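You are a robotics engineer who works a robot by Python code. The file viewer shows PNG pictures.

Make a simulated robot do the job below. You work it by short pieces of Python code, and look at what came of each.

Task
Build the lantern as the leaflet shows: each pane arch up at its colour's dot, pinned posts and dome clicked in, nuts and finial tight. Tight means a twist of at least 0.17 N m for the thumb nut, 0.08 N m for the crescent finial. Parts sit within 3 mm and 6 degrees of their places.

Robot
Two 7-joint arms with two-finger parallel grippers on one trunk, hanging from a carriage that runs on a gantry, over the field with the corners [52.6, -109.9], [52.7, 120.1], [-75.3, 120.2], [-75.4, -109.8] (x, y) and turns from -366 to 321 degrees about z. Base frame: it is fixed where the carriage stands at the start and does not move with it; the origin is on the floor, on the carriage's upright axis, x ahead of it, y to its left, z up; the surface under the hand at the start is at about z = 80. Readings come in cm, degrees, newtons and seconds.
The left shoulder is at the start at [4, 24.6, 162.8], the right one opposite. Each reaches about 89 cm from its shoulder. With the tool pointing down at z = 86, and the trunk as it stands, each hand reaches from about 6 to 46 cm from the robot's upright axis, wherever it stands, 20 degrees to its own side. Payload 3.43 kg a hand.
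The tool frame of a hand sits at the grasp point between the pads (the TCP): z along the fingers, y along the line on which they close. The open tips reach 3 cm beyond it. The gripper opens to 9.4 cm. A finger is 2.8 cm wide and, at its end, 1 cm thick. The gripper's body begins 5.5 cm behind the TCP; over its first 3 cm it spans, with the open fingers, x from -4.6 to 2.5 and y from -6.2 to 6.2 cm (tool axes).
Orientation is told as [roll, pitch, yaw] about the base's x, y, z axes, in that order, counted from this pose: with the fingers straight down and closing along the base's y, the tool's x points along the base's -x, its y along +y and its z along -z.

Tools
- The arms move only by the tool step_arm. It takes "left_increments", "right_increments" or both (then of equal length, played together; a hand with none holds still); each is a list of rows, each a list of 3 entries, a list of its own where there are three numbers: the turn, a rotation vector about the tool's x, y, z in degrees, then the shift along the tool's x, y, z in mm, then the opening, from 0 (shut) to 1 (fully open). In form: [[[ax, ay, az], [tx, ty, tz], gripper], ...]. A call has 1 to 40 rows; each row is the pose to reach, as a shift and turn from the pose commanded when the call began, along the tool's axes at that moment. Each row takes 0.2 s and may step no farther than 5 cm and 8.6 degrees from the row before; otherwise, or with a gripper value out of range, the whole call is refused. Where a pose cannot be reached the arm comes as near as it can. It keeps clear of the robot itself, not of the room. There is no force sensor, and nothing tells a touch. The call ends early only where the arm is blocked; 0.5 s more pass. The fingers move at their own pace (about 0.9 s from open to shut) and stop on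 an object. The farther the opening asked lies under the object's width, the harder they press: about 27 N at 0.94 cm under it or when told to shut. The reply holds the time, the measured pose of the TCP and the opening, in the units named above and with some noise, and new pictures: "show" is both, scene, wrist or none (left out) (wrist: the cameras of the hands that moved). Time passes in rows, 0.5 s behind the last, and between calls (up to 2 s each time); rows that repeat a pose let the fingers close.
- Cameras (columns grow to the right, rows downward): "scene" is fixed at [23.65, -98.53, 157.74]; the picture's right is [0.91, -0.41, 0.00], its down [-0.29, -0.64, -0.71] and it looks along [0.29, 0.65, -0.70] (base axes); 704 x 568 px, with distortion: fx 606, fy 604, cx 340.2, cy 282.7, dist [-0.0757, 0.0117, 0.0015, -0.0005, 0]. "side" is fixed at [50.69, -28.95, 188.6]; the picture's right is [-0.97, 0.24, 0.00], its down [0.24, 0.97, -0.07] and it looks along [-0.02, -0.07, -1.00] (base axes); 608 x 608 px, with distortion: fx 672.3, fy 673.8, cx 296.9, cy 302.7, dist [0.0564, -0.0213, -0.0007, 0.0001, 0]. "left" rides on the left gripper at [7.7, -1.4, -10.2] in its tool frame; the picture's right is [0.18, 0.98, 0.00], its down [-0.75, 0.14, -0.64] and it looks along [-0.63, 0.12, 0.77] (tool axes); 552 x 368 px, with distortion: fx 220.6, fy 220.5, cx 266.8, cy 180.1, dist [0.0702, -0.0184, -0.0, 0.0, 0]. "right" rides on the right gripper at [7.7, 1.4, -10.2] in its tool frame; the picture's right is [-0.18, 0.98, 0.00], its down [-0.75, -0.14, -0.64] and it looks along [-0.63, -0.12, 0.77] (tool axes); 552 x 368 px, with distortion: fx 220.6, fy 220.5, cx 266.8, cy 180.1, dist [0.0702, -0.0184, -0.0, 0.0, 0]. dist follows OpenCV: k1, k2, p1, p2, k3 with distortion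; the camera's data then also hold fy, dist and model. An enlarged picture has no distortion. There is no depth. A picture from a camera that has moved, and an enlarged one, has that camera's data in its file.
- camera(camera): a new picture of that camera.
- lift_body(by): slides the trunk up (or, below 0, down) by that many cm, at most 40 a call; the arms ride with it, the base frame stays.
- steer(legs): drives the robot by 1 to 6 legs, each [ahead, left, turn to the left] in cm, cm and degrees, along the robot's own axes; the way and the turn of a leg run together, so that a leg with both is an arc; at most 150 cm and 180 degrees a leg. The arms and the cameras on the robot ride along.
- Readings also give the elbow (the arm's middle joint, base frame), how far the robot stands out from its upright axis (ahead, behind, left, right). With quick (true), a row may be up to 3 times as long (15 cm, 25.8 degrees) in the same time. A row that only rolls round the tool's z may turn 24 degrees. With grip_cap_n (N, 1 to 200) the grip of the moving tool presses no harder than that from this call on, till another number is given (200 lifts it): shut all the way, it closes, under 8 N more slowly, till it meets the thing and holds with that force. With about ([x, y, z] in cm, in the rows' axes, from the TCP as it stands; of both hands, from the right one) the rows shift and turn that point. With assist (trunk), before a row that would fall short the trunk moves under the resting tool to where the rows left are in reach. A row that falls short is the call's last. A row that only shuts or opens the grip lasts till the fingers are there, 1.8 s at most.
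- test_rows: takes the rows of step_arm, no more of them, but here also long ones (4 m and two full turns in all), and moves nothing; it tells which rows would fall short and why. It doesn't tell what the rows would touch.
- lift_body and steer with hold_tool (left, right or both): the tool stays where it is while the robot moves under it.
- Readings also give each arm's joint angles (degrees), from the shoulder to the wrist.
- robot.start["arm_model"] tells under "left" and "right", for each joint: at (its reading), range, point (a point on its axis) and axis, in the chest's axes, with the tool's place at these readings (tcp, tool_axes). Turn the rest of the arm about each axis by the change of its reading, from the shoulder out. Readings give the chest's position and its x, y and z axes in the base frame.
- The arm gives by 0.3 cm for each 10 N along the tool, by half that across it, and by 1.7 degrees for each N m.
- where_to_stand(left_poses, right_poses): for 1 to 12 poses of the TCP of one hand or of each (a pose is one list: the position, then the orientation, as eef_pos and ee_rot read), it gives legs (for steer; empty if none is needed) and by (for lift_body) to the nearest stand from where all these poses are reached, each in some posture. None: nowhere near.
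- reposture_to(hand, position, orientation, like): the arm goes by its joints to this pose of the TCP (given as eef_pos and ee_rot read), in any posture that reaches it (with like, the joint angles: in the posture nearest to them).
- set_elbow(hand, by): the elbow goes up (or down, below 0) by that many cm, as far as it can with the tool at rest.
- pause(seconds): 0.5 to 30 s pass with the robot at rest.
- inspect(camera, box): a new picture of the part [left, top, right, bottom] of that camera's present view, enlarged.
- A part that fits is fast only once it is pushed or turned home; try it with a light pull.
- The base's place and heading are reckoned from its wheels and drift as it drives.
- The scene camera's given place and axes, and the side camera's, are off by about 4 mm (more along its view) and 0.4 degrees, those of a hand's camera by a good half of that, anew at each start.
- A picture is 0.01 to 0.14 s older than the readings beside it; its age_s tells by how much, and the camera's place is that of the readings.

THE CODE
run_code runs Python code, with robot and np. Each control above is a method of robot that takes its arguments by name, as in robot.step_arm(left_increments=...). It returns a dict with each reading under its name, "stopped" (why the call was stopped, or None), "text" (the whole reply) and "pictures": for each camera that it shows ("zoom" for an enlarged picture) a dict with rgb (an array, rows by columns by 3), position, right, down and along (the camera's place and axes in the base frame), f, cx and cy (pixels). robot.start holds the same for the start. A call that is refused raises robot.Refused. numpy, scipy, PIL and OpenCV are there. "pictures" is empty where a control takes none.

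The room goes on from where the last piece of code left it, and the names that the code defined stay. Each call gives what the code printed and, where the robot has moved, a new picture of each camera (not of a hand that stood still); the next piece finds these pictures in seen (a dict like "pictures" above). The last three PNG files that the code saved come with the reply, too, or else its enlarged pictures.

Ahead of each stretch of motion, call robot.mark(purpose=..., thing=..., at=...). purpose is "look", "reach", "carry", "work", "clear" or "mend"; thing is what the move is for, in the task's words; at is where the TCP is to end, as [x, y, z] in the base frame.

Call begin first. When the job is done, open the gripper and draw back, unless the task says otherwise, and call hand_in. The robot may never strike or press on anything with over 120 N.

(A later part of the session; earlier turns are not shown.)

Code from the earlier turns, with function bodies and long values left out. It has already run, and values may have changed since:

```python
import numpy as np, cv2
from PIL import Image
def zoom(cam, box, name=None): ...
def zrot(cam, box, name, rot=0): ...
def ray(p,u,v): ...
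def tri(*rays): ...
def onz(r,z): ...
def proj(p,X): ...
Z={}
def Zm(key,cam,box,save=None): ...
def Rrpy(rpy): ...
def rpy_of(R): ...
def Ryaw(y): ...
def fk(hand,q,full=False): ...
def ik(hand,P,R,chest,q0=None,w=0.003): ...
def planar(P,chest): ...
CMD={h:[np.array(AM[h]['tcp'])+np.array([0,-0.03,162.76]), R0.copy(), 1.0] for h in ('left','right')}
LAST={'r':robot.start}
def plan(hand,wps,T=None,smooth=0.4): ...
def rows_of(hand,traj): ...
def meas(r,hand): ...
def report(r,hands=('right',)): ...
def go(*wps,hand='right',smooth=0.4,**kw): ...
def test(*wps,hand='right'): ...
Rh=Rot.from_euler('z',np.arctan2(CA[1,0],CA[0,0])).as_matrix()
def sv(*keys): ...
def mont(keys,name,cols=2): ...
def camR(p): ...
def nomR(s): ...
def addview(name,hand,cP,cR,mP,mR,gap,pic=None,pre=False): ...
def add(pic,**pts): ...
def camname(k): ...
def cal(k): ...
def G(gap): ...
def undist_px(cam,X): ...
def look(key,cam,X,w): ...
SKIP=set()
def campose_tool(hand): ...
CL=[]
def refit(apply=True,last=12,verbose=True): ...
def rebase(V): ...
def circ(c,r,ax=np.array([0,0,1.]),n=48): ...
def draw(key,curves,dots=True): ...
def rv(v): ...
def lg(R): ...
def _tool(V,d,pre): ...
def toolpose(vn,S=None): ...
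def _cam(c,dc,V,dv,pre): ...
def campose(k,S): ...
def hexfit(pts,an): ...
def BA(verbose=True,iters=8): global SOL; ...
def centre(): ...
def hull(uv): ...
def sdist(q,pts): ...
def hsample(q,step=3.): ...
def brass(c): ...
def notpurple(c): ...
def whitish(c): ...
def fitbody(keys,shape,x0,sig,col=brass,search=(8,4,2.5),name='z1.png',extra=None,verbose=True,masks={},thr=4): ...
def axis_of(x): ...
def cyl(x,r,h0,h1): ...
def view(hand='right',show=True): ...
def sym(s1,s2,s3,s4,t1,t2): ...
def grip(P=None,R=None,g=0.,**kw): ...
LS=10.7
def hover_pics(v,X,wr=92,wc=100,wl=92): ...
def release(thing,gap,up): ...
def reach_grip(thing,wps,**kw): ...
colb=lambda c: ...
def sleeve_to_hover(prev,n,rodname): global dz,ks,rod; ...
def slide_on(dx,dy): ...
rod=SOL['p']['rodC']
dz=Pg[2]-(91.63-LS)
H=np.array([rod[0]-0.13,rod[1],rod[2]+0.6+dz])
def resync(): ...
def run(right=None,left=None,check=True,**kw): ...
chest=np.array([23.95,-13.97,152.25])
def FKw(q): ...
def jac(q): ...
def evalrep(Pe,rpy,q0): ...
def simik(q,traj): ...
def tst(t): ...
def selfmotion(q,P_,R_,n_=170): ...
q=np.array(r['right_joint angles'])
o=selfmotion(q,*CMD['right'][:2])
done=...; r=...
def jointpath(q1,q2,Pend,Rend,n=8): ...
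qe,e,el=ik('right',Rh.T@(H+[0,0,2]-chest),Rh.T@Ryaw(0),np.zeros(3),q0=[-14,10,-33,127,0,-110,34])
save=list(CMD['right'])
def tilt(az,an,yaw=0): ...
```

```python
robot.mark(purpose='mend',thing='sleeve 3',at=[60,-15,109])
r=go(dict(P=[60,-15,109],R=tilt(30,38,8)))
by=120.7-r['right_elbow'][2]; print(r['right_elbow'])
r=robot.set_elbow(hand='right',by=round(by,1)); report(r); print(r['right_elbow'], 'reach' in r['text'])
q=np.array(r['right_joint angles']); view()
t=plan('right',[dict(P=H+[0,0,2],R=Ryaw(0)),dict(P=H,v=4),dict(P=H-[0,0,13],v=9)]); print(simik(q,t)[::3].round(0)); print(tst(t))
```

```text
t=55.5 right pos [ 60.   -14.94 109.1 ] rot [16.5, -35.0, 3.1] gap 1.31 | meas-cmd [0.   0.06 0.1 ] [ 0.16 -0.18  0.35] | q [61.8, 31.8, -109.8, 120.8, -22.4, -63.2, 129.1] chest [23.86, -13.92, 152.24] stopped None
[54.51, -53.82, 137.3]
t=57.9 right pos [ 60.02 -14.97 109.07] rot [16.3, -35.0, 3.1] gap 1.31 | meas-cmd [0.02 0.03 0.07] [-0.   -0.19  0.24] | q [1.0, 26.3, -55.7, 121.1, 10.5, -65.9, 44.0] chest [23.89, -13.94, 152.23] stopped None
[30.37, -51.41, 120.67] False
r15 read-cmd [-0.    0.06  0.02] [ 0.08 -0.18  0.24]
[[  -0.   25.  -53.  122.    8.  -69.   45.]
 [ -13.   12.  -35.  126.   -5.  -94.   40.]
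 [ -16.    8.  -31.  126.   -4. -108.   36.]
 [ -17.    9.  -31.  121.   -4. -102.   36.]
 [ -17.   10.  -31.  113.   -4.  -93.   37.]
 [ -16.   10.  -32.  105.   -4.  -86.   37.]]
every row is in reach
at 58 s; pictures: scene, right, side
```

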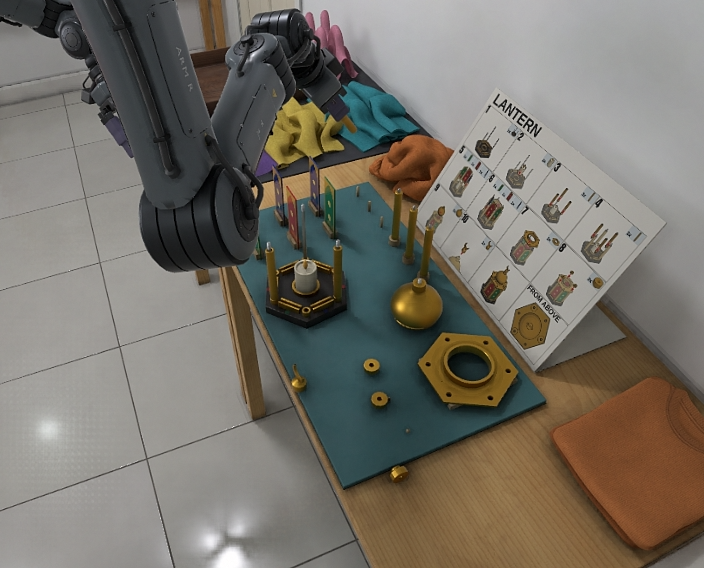

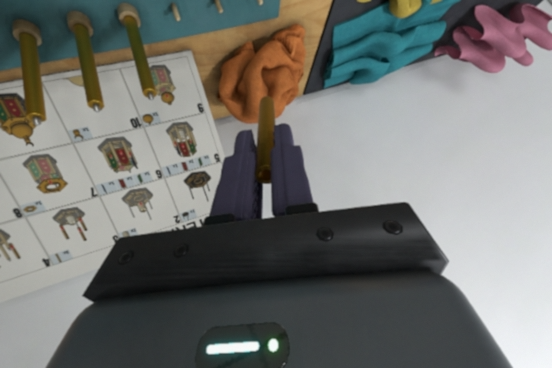

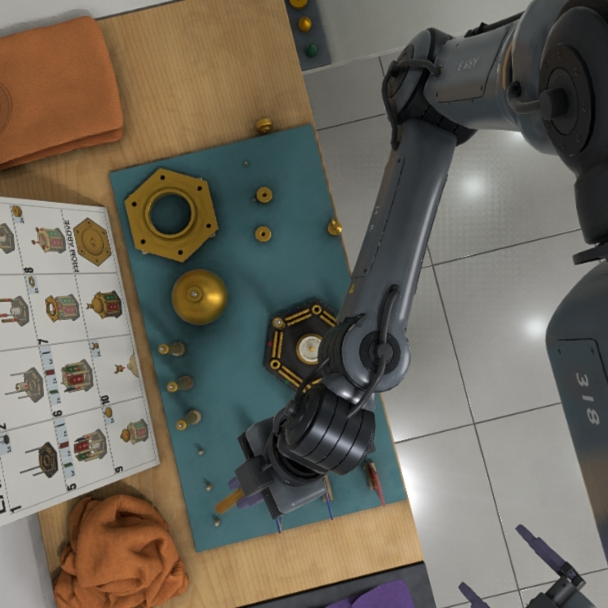

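```python
refit(verbose=False)
robot.mark(purpose='carry',thing='sleeve 3',at=[rod[0],rod[1],83.55+dz])
r=go(dict(P=H+[0,0,2],R=Ryaw(0)),dict(P=H,v=4)); v=view()
ks=hover_pics(v,rod+[0,0,2.5]); Pv,Rv=toolpose(v)
x=fitbody(ks,lambda x:[cyl(x,0.7,0,LS)],[*(Pv+Rv@[-0.13,0,dz]),0,0],[.2,.2,.2,1,1],col=colb,extra=[circ(rod,0.2,n=12),circ(rod-[0,0,1],0.3,n=12)])
print(rod-x[:3])
```

```text
t=60.2 right pos [ 50.99 -22.97 107.05] rot [0.3, 0.0, 0.1] gap 1.31 | meas-cmd [-0.1  -0.16  0.  ] [0.3 0.  0.1] | q [-16.1, 9.4, -31.7, 124.5, -1.4, -105.8, 34.4] chest [23.87, -13.93, 152.24] stopped None
r16 read-cmd [-0.1  -0.14  0.02] [0.31 0.05 0.05]
fit [ 51.027 -22.837  96.658   0.109   0.12 ] delta [-0.131 -0.018  0.112  0.109  0.12 ] inl {'r16_a': 73, 'l16_a': 53, 'c16_a': 147}
[ 0.193  0.03  -0.723]
at 60 s; pictures: scene, right, side, z1.png
```

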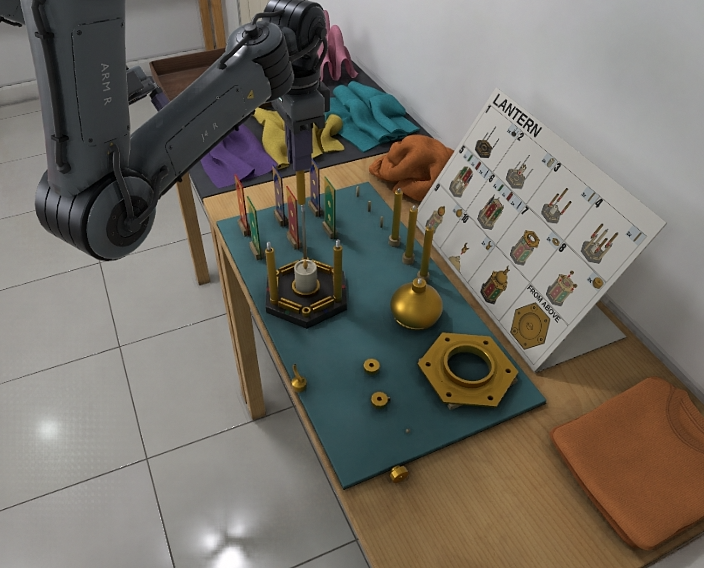

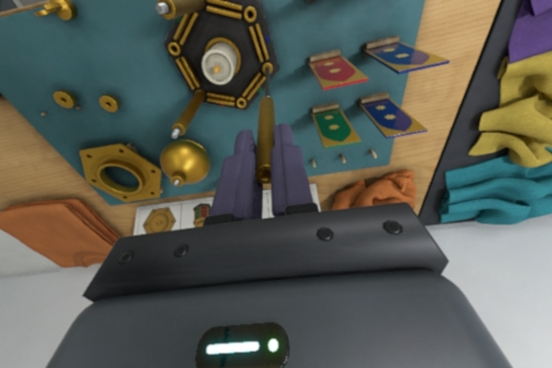

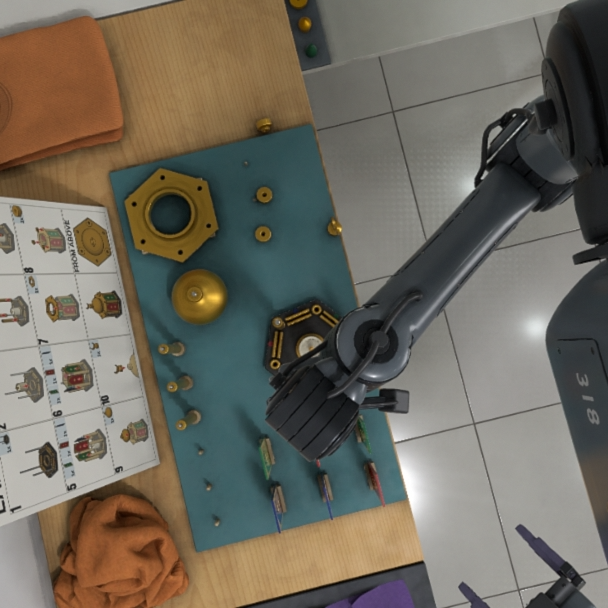

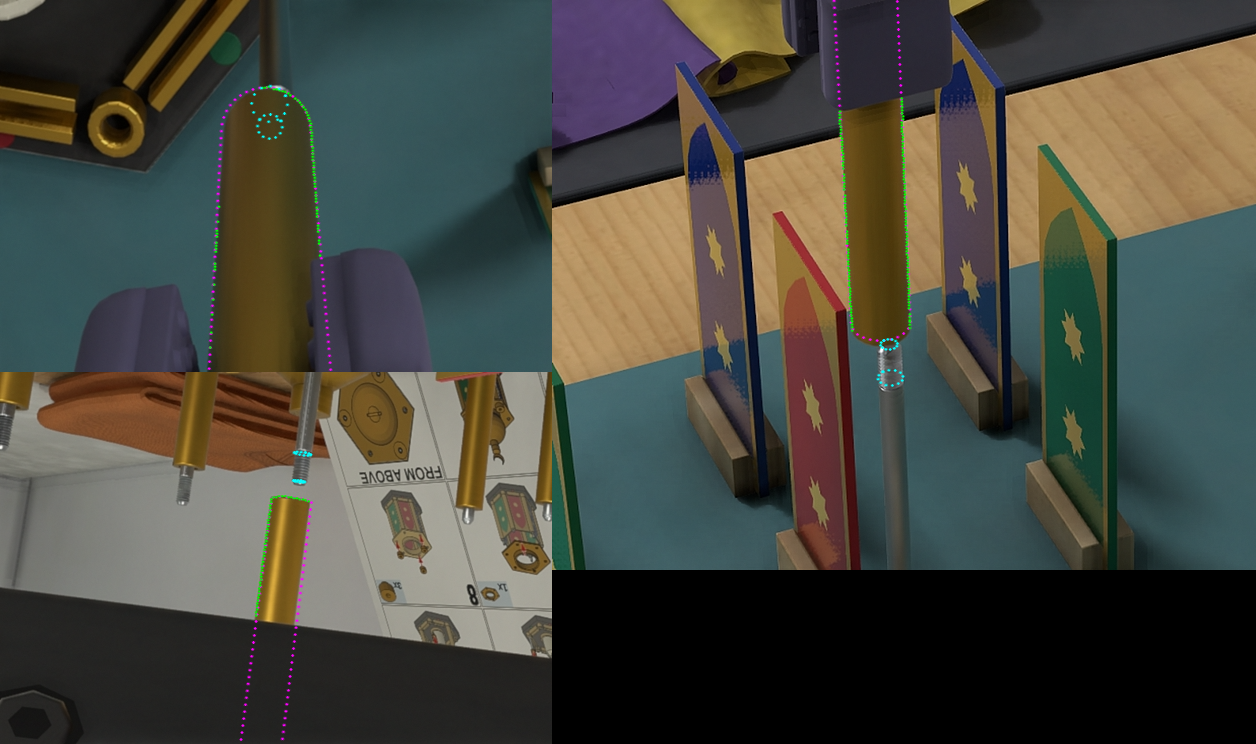

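```python
refit()
def aim(d,Rn,tip):
    P,R,_=CMD['right']; return P+np.r_[d,0][:3]+(R-Rn)@np.array(tip)
Rn=Ryaw(0); P=aim([0.24,0.11],Rn,[0,0,dz])
r=go(dict(P=P+[0,0,-0.2],R=Rn,t=0.3),dict(P=P+[0,0,-1.8],v=2.5),dict(P=P+[0,0,-11.9],v=9),dict(P=P+[0,0,-13.05],v=3)); v=view()
ks=hover_pics(v,np.r_[rod[:2],86],wr=110)
x=fitbody(ks,lambda x:[cyl(x,0.7,0,LS)],[*rod[:2],83.56,0,0],[.1,.1,.2,1,1],col=colb,search=(4,2.5))
```

```text
off [-0.051 -0.07   0.005  0.114  0.037  0.029]
[[ 0.05  0.07 -0.02 -0.11 -0.04 -0.03]
 [-0.05 -0.07  0.02  0.2   0.02  0.02]]
t=63.4 right pos [ 51.19 -22.83  93.98] rot [-0.1, 0.3, 0.1] gap 1.31 | meas-cmd [-0.08 -0.08 -0.02] [-0.1  0.3  0.1] | q [-15.2, 10.0, -32.6, 103.4, -1.0, -85.7, 35.0] chest [23.87, -13.94, 152.25] stopped None
r17 read-cmd [-0.06 -0.06  0.05] [-0.1   0.32  0.05]
fit [ 51.24  -22.801  83.521  -0.255   0.296] delta [ 0.019  0.006 -0.039 -0.255  0.296] inl {'r17_a': 94, 'l17_a': 31, 'c17_a': 87}
at 63 s; pictures: scene, right, side, z1.png
```

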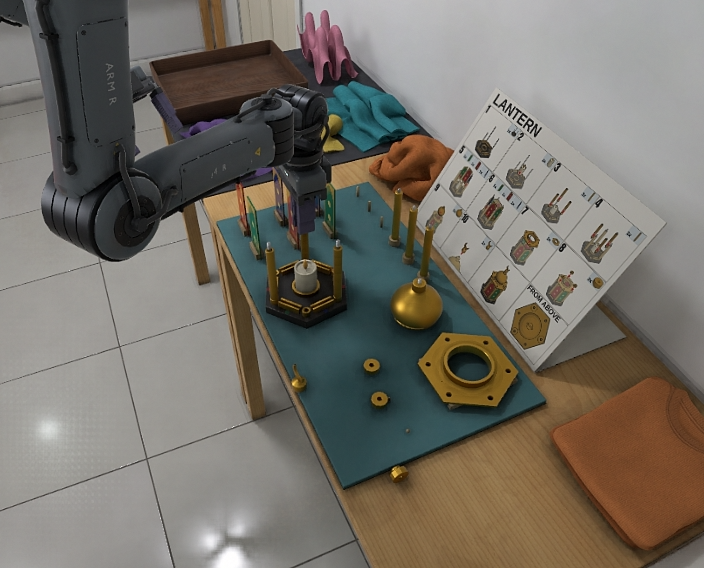

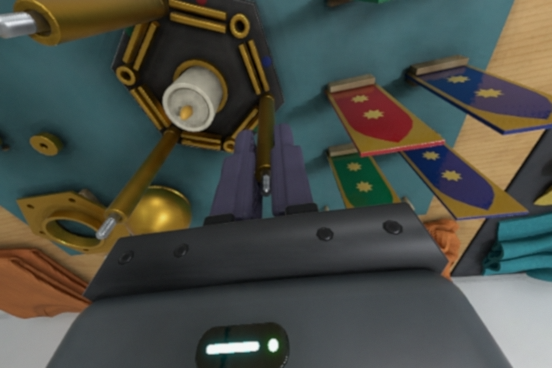

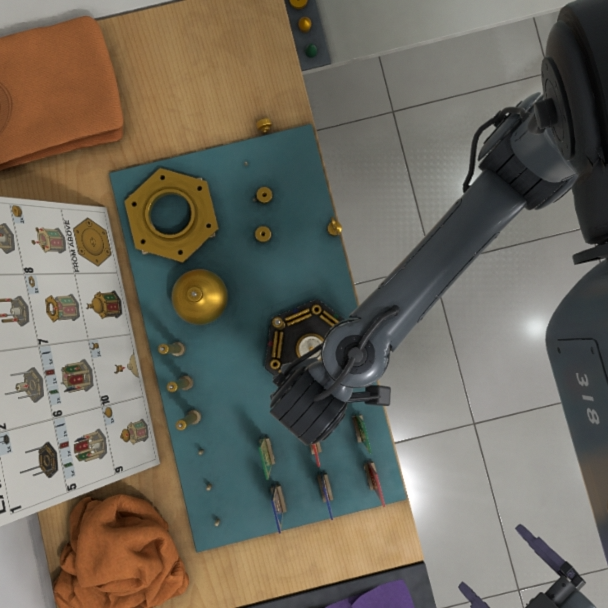

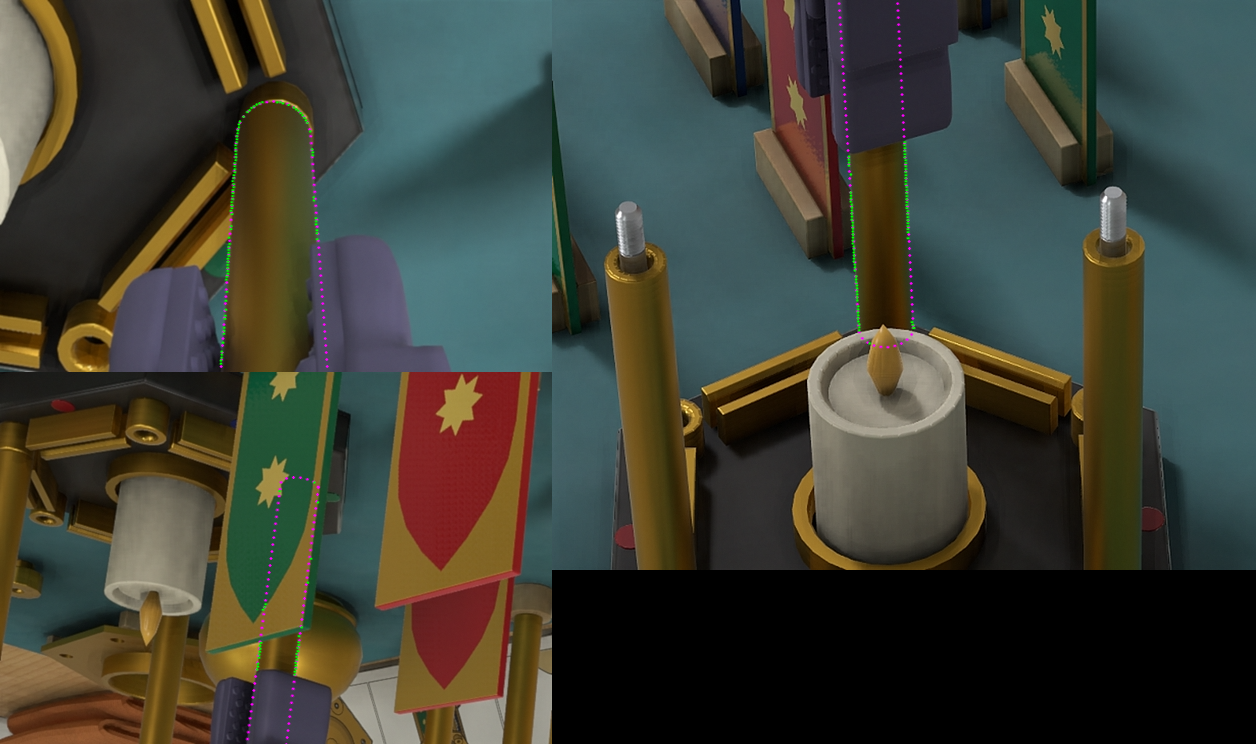

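```python
refit(verbose=False)
def qnow(): return np.array(LAST['r']['right_joint angles'])
release('sleeve 3',3.4,8); P=CMD['right'][0]; s=SOL['p']['po2s']; Pg=np.array([s[0],s[1],91.8])
r=reach_grip('pinned post 1',[dict(P=np.r_[P[:2],101.5],v=16),dict(P=np.r_[Pg[:2],101.]),dict(P=np.r_[Pg[:2],97],v=14),dict(P=Pg,v=10)]); v=view()
assert 1.2<r['right_finger_gap']<1.5
look(v+'_a','right',s-[0,0,4],150); Image.fromarray(Z[v+'_a']['rgb']).save('z2.png')
sk=SOL['p']['sockE']; dz=91.8-(93.0-LS); H=np.array([sk[0],sk[1],sk[2]+1.9+dz])
robot.mark(purpose='carry',thing='pinned post 1',at=[sk[0],sk[1],83.55+dz])
r=go(dict(P=Pg+[0,0,2.5],v=6),dict(P=Pg+[0,0,5],v=12),dict(P=H+[2,0,2.0],v=18),dict(P=H+[0,0,1.0],v=8),dict(P=H,v=4)); v=view()
ks=hover_pics(v,sk+[0,0,2.0]); Pv,Rv=toolpose(v)
x=fitbody(ks,lambda x:[cyl(x,0.7,0,LS)],[*(Pv+Rv@[0,0,dz]),0,0],[.2,.2,.2,1,1],col=colb,extra=[circ(sk,0.7,n=20)])
print(sk-x[:3])
```

```text
t=64.4 right pos [ 51.3  -22.86  94.04] rot [-0.1, 0.3, 0.1] gap 3.41 | meas-cmd [ 0.07 -0.07  0.01] [-0.03  0.21  0.08] | q [-15.1, 10.0, -32.6, 103.3, -1.0, -85.6, 35.0] chest [23.87, -13.93, 152.23] stopped None
t=68.2 right pos [ 69.61 -28.11  91.65] rot [0.0, 0.2, 0.1] gap 1.29 | meas-cmd [ 0.02  0.01 -0.15] [0.07 0.11 0.08] | q [7.6, -1.4, -13.8, 73.9, -3.2, -81.8, 17.2] chest [23.87, -13.92, 152.24] stopped None
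r18 read-cmd [-0.04 -0.01 -0.06] [ 0.06  0.17 -0.01]
t=70.9 right pos [ 55.07 -27.65  94.89] rot [0.0, 0.3, 0.1] gap 1.29 | meas-cmd [-0.04 -0.05 -0.05] [0.07 0.21 0.08] | q [-15.5, 6.1, -21.0, 103.5, -0.7, -87.2, 22.6] chest [23.87, -13.93, 152.24] stopped None
r19 read-cmd [-0.1  -0.07  0.01] [-0.01  0.2  -0.03]
fit [ 55.122 -27.642  85.371  -0.48   -0.692] delta [ 0.109  0.008 -0.081 -0.48  -0.692] inl {'r19_a': 38, 'l19_a': 62, 'c19_a': 60}
[-0.01   0.042 -1.826]
at 71 s; pictures: scene, right, side, z2.png, z1.png
```

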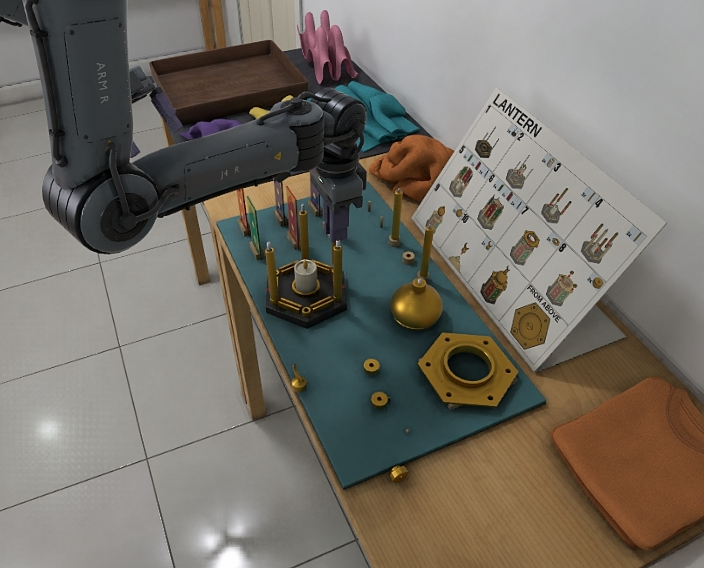

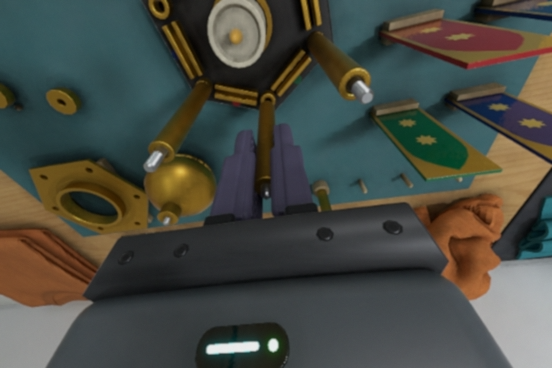

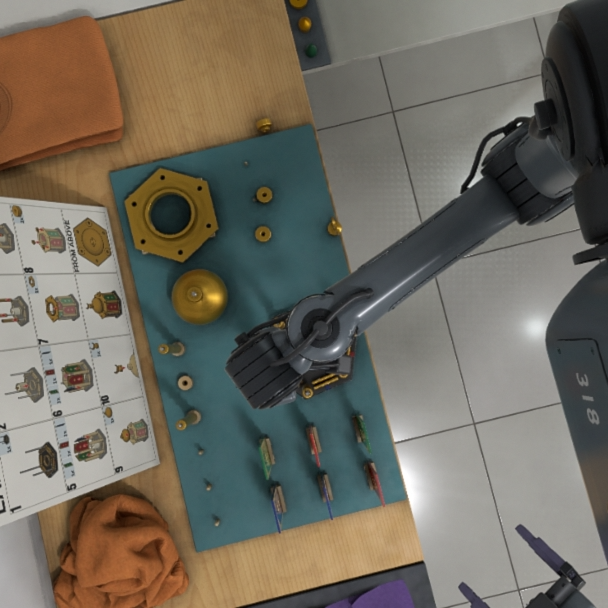

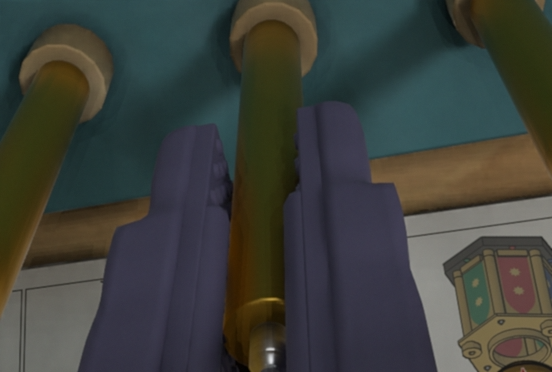

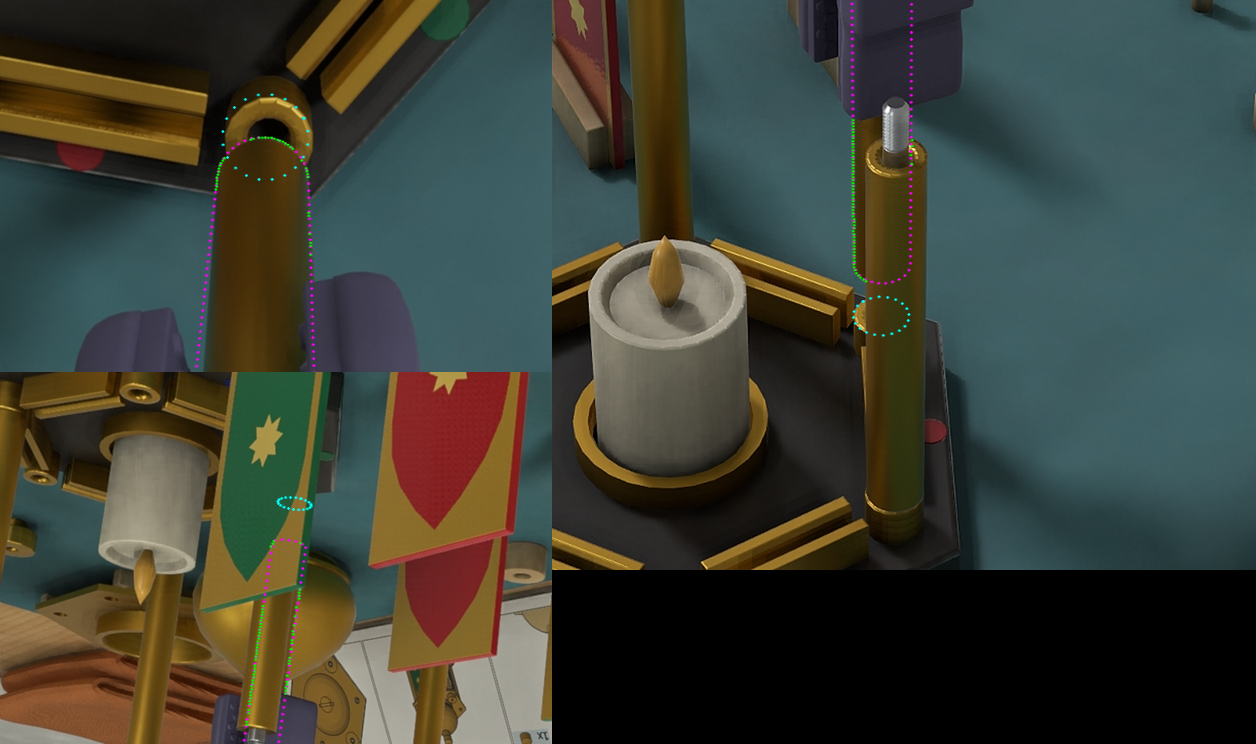

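```python
refit()
Rn=Ryaw(0); P=aim([0.03,0.06],Rn,[0,0,dz]); Pseat=P-[0,0,1.82]
robot.mark(purpose='work',thing='pinned post 1',at=Pseat.round(2).tolist())
r=go(dict(P=P+[0,0,-0.2],R=Rn,t=0.3),dict(P=Pseat,v=2),dict(P=Pseat-[0,0,0.65],v=1.2)); v=view(); SKIP.add(CL[-1][0])
ks=hover_pics(v,sk+[0,0,1.5])
x=fitbody(ks[::2],lambda x:[cyl(x,0.7,0,LS)],[*sk[:2],83.56,0,0],[.1,.1,.2,1,1],col=colb,search=(4,2.5),name=None)
mont([ks[0],ks[1]],'z1.png'); Image.fromarray(Z[ks[2]]['rgb']).save('z2.png')
```

```text
off [-0.036 -0.018 -0.004  0.011  0.141 -0.012]
[[ 0.07  0.12 -0.   -0.06 -0.26 -0.03]
 [-0.03 -0.02 -0.02  0.25 -0.21  0.02]
 [ 0.02  0.    0.02 -0.04  0.09  0.05]
 [ 0.    0.01 -0.02  0.05  0.03  0.01]
 [-0.07 -0.06  0.02 -0.03  0.06 -0.02]]
t=73.2 right pos [ 55.07 -27.59  93.1 ] rot [0.0, 0.0, 0.1] gap 1.29 | meas-cmd [ 0.   -0.02  0.63] [0.  0.  0.1] | q [-14.9, 5.9, -21.1, 100.1, -0.6, -84.1, 22.6] chest [24.0, -14.08, 152.34] stopped None
r20 read-cmd [-0.02 -0.1   0.6 ] [-0.02  0.06 -0.02]
fit [ 55.122 -27.656  83.505   0.415  -0.129] delta [ 0.01  -0.057 -0.055  0.415 -0.129] inl {'r20_a': 72, 'c20_a': 50}
z1.png tile 552 372
at 73 s; pictures: scene, right, side, z1.png, z2.png
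```

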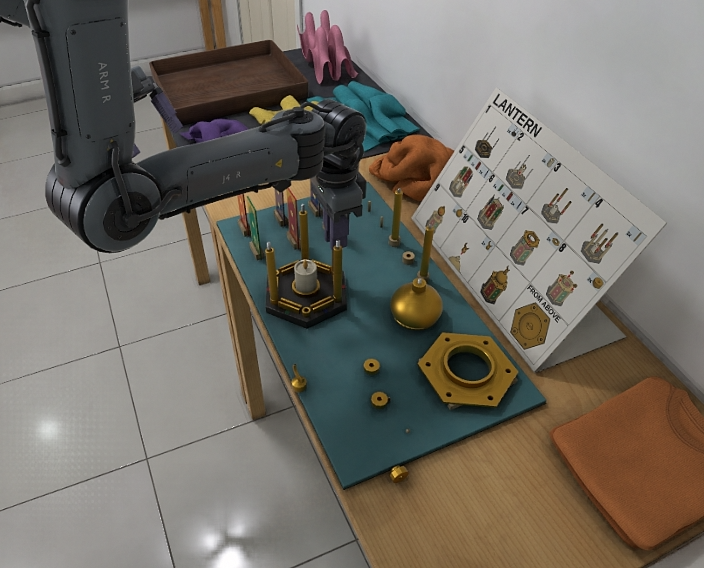

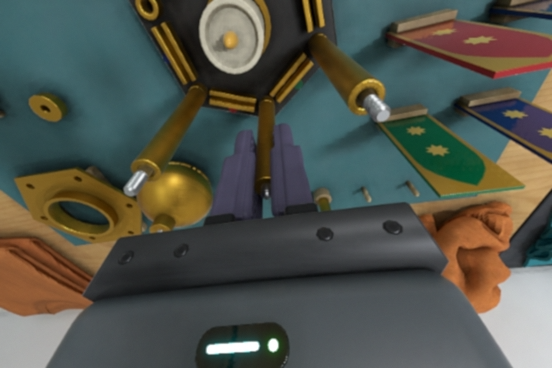

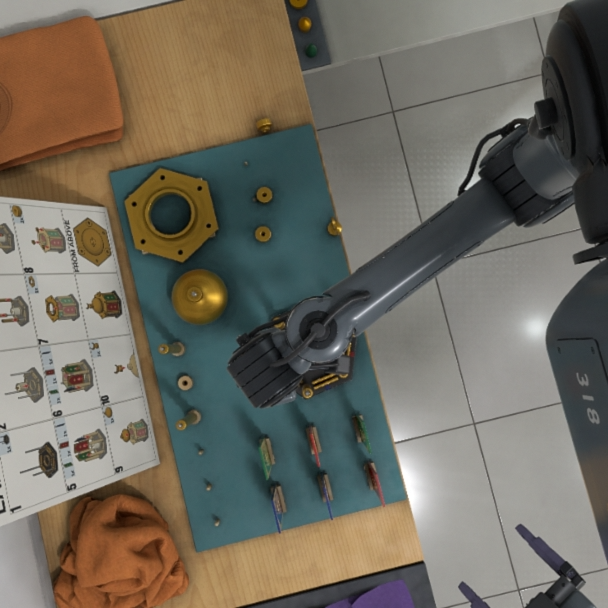

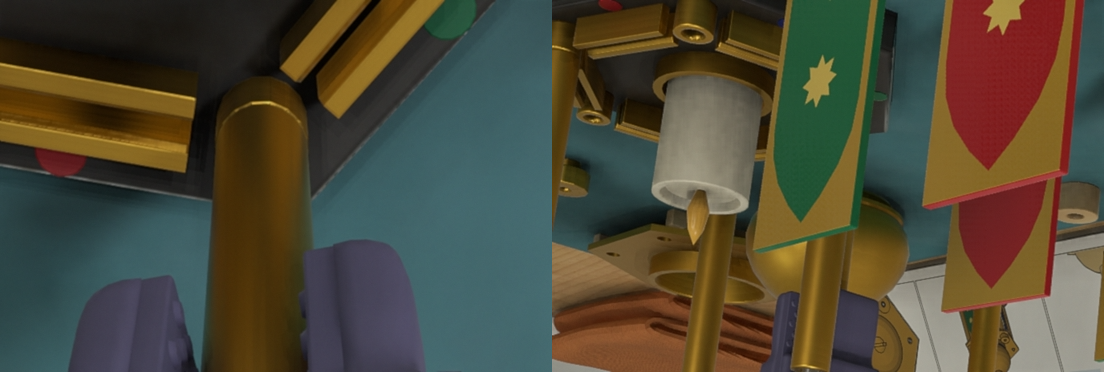

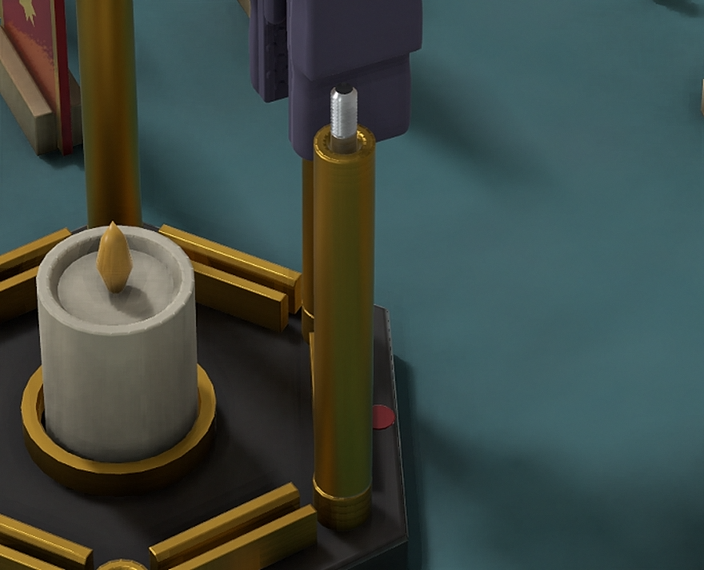

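```python
Z['press']=Z[ks[0]]; Z['pressc']=Z[ks[2]]
r=go(dict(P=Pseat+[0,0,0.17],v=2)); v=view(); SKIP.add(CL[-1][0])
ks=hover_pics(v,sk+[0,0,1.5])
mont(['press',ks[0]],'z1.png'); mont(['pressc',ks[2]],'z2.png')
def shift_img(a_,b_,box):
    x0,y0,x1,y1=box; A=cv2.cvtColor(Z[a_]['rgb'],cv2.COLOR_RGB2GRAY).astype(np.float32); B=cv2.cvtColor(Z[b_]['rgb'],cv2.COLOR_RGB2GRAY).astype(np.float32)
    s,_=cv2.phaseCorrelate(A[y0:y1,x0:x1],B[y0:y1,x0:x1],cv2.createHanningWindow((x1-x0,y1-y0),cv2.CV_32F))
    return np.round([s[0]-(Z[b_]['cx']-Z[a_]['cx']),s[1]-(Z[b_]['cy']-Z[a_]['cy'])],2)
print(shift_img('pressc',ks[2],(150,380,420,570)),shift_img('pressc',ks[2],(240,0,440,90)))
```

```text
t=74.3 right pos [ 55.04 -27.59  93.11] rot [0.0, -0.2, 0.1] gap 1.29 | meas-cmd [-0.03 -0.02 -0.18] [ 0.  -0.2  0.1] | q [-15.1, 6.1, -21.2, 100.4, -0.5, -83.9, 22.7] chest [24.07, -14.07, 152.27] stopped None
r21 read-cmd [ 0.02 -0.03 -0.22] [ 0.03 -0.14  0.04]
z1.png tile 552 372
z2.png tile 704 570
[ 0.16 -0.09] [-0.9   0.31]
at 74 s; pictures: scene, side, z1.png, z2.png
```

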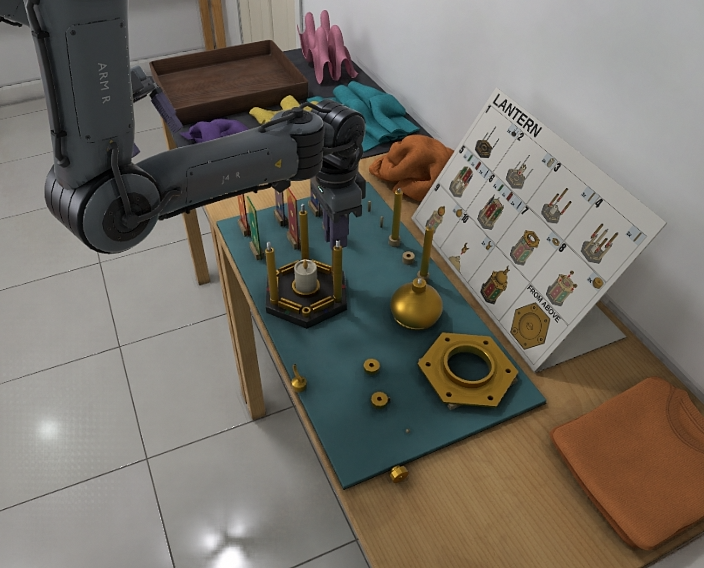

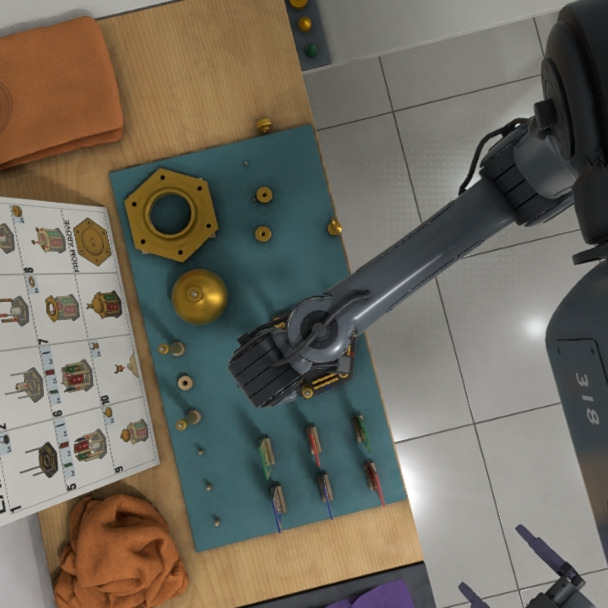

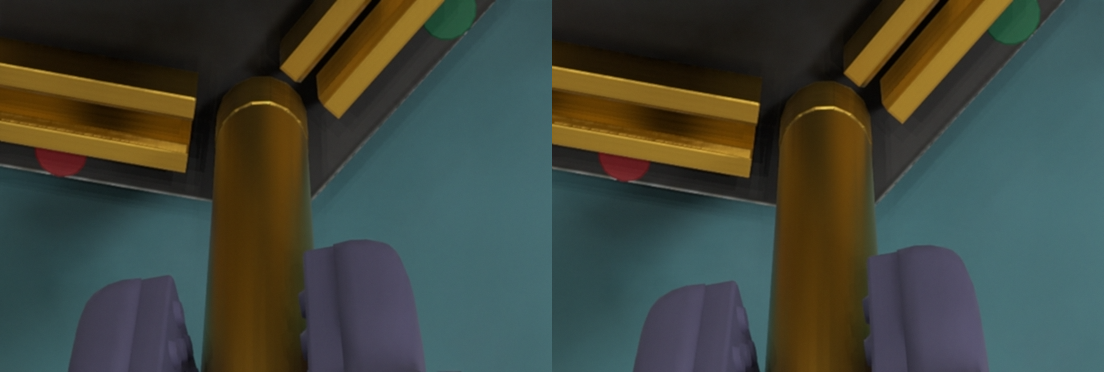

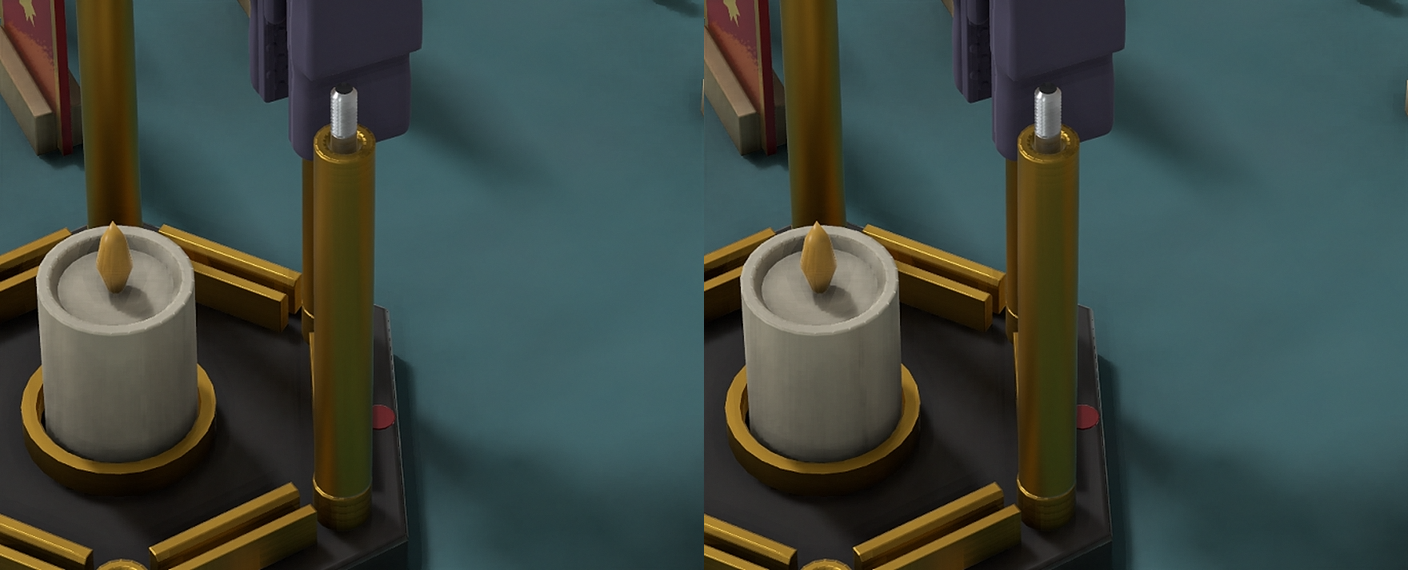

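```python
def post_to_hover(prev,name,pn,skn,via):
    global sk,dz,ks
    release(prev,3.4,8); P=CMD['right'][0]; s=SOL['p'][pn]; Pg=np.array([s[0],s[1],91.8])
    r=reach_grip(name,[dict(P=np.r_[P[:2],101.5],v=16),dict(P=np.r_[Pg[:2],101.]),dict(P=np.r_[Pg[:2],97],v=14),dict(P=Pg,v=10)]); v=view()
    assert 1.2<r['right_finger_gap']<1.5
    sk=SOL['p'][skn]; dz=9.5; H=np.array([sk[0],sk[1],sk[2]+1.9+dz])
    robot.mark(purpose='carry',thing=name,at=[sk[0],sk[1],83.55+dz])
    wps=[dict(P=Pg+[0,0,2.5],v=6)]+via(Pg,H)+[dict(P=H+[0,0,1.5],v=14),dict(P=H,v=4)]
    print(simik(qnow(),plan('right',wps))[-1].round(0))
    r=go(*wps); v=view()
    ks=hover_pics(v,sk+[0,0,2.0]); Pv,Rv=toolpose(v)
    x=fitbody(ks,lambda x:[cyl(x,0.7,0,LS)],[*(Pv+Rv@[0,0,dz]),0,0],[.2,.2,.2,1,1],col=colb,extra=[circ(sk,0.7,n=20)])
    print(sk-x[:3]); return x
x=post_to_hover('pinned post 1','pinned post 2','po3s','sockW',lambda Pg,H:[dict(P=Pg+[0,0,6],v=14),dict(P=[61,-23,108.5]),dict(P=np.r_[H[:2],108.8]),dict(P=np.r_[H[:2],104],v=14)])
```

```text
t=75.3 right pos [ 55.1  -27.48  93.29] rot [0.1, -0.2, 0.1] gap 3.39 | meas-cmd [ 0.03  0.09 -0.  ] [ 0.1 -0.2  0.1] | q [-15.2, 6.1, -21.2, 100.8, -0.5, -84.2, 22.7] chest [24.07, -14.08, 152.3] stopped None
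t=79.1 right pos [ 69.54 -22.49  91.7 ] rot [0.0, -0.2, 0.1] gap 1.27 | meas-cmd [-0.03  0.14 -0.1 ] [ 0.  -0.2  0.1] | q [9.9, -3.7, -20.6, 70.4, -0.2, -80.8, 21.3] chest [24.07, -14.08, 152.3] stopped None
r22 read-cmd [-0.01  0.08 -0.06] [ 0.02 -0.15  0.07]
[-22.  18. -37. 112.  -0. -84.  41.]
t=83.2 right pos [ 45.04 -23.74  94.98] rot [0.0, -0.2, 0.1] gap 1.27 | meas-cmd [-0.08  0.04  0.03] [ 0.  -0.2  0.1] | q [-21.5, 17.9, -37.2, 111.5, -2.2, -83.6, 43.0] chest [24.07, -14.08, 152.32] stopped None
r23 read-cmd [-0.05  0.06  0.02] [ 0.01 -0.2   0.01]
fit [ 45.166 -23.752  85.288  -0.16   -0.164] delta [ 0.038 -0.004 -0.168 -0.16  -0.164] inl {'r23_a': 101, 'l23_a': 53, 'c23_a': 63}
[-0.044 -0.027 -1.74 ]
at 83 s; pictures: scene, right, side, z1.png
```

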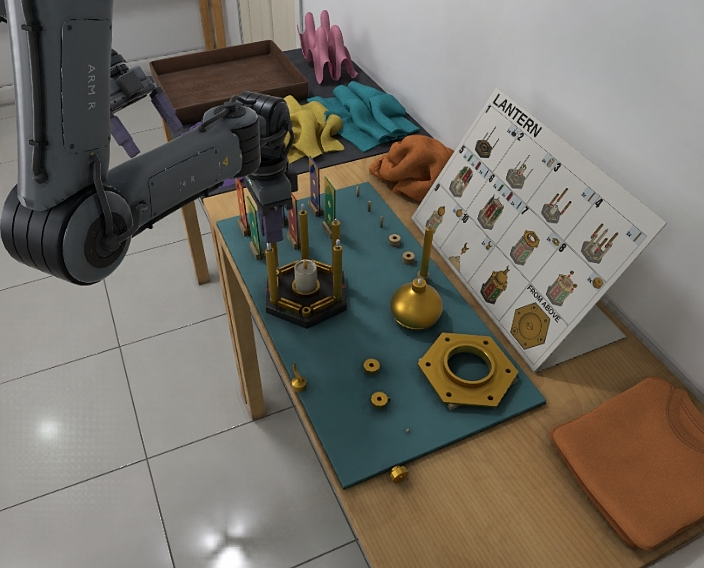

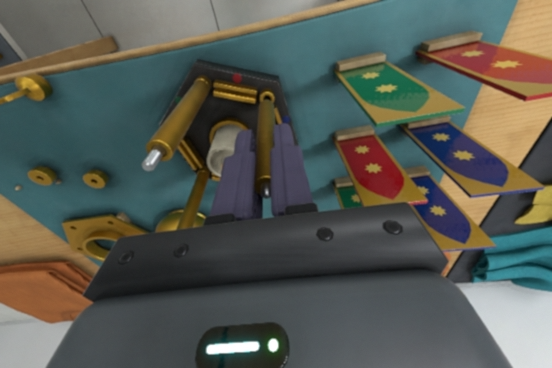

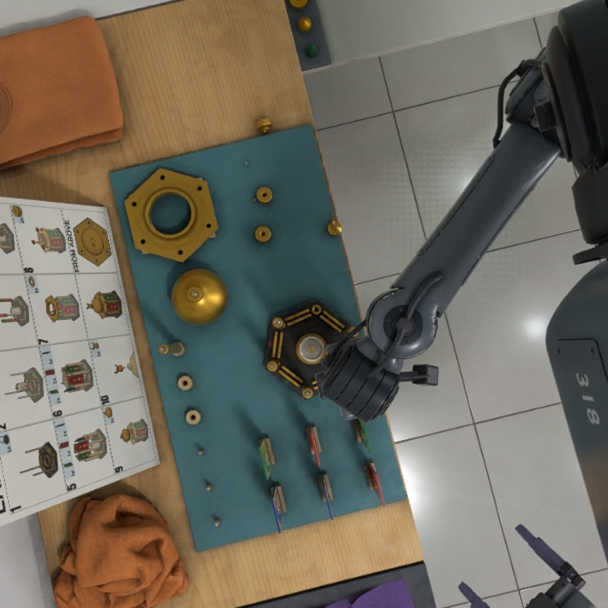

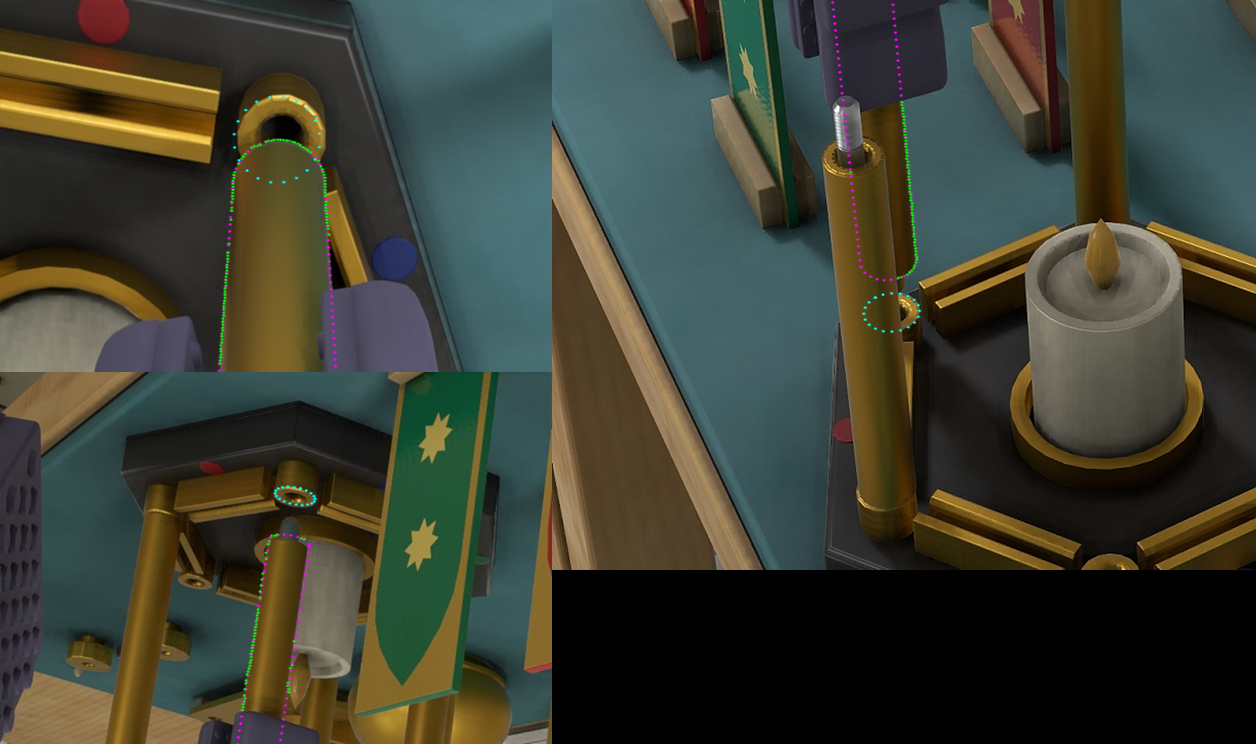

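```python
def press_pull(name,d,drop,X,over=0.65,pull=0.17,wr=92):
    global ks
    P=CMD['right'][0]+np.r_[d,0]; Ps=P-[0,0,drop]
    robot.mark(purpose='work',thing=name,at=Ps.round(2).tolist())
    r=go(dict(P=P+[0,0,-0.2],t=0.3),dict(P=Ps,v=2),dict(P=Ps-[0,0,over],v=1.2)); v=view(); SKIP.add(CL[-1][0]); z1=CL[-1][3][2]
    k1=hover_pics(v,X,wr=wr); print('seat z',round(z1,2),'expected',round(Ps[2],2))
    if abs(z1-Ps[2])>0.2:
        mont([k1[0],k1[1]],'z1.png'); Image.fromarray(Z[k1[2]]['rgb']).save('z2.png'); raise RuntimeError('seat height off')
    r=go(dict(P=np.r_[Ps[:2],(z1*2+Ps[2])/3+pull],v=2)); v=view(); SKIP.add(CL[-1][0]); print('rise',round(CL[-1][3][2]-z1,2))
    ks=hover_pics(v,X,wr=wr); mont([k1[0],ks[0],k1[1],ks[1]],'z1.png'); mont([k1[2],ks[2]],'z2.png'); return k1,ks
k1,ks=press_pull('pinned post 2',[-0.04,0.01],1.8,sk+[0,0,1.5])
print('base',shift_img(k1[2],ks[2],(270,330,600,570)),'finger',shift_img(k1[2],ks[2],(230,0,420,90)))
```

```text
t=85.5 right pos [ 45.02 -23.78  93.07] rot [0.0, -0.2, 0.1] gap 1.27 | meas-cmd [-0.06 -0.01  0.57] [ 0.  -0.2  0.1] | q [-20.8, 17.6, -37.7, 108.1, -1.9, -80.9, 43.1] chest [23.95, -14.09, 152.42] stopped None
r24 read-cmd [-0.04 -0.01  0.55] [ 0.05 -0.21  0.03]
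seat z 93.04 expected 93.15
t=86.4 right pos [ 45.01 -23.79  93.07] rot [0.1, -0.3, 0.1] gap 1.27 | meas-cmd [-0.07 -0.02 -0.18] [ 0.1 -0.3  0.1] | q [-20.9, 17.8, -37.7, 108.4, -1.9, -80.9, 43.1] chest [23.97, -13.92, 152.3] stopped None
r25 read-cmd [-0.06 -0.02 -0.21] [ 0.11 -0.31  0.07]
rise -0.0
z1.png tile 552 372
z2.png tile 704 570
base [-0.   -0.06] finger [0.29 1.  ]
at 86 s; pictures: scene, right, side, z1.png, z2.png
```

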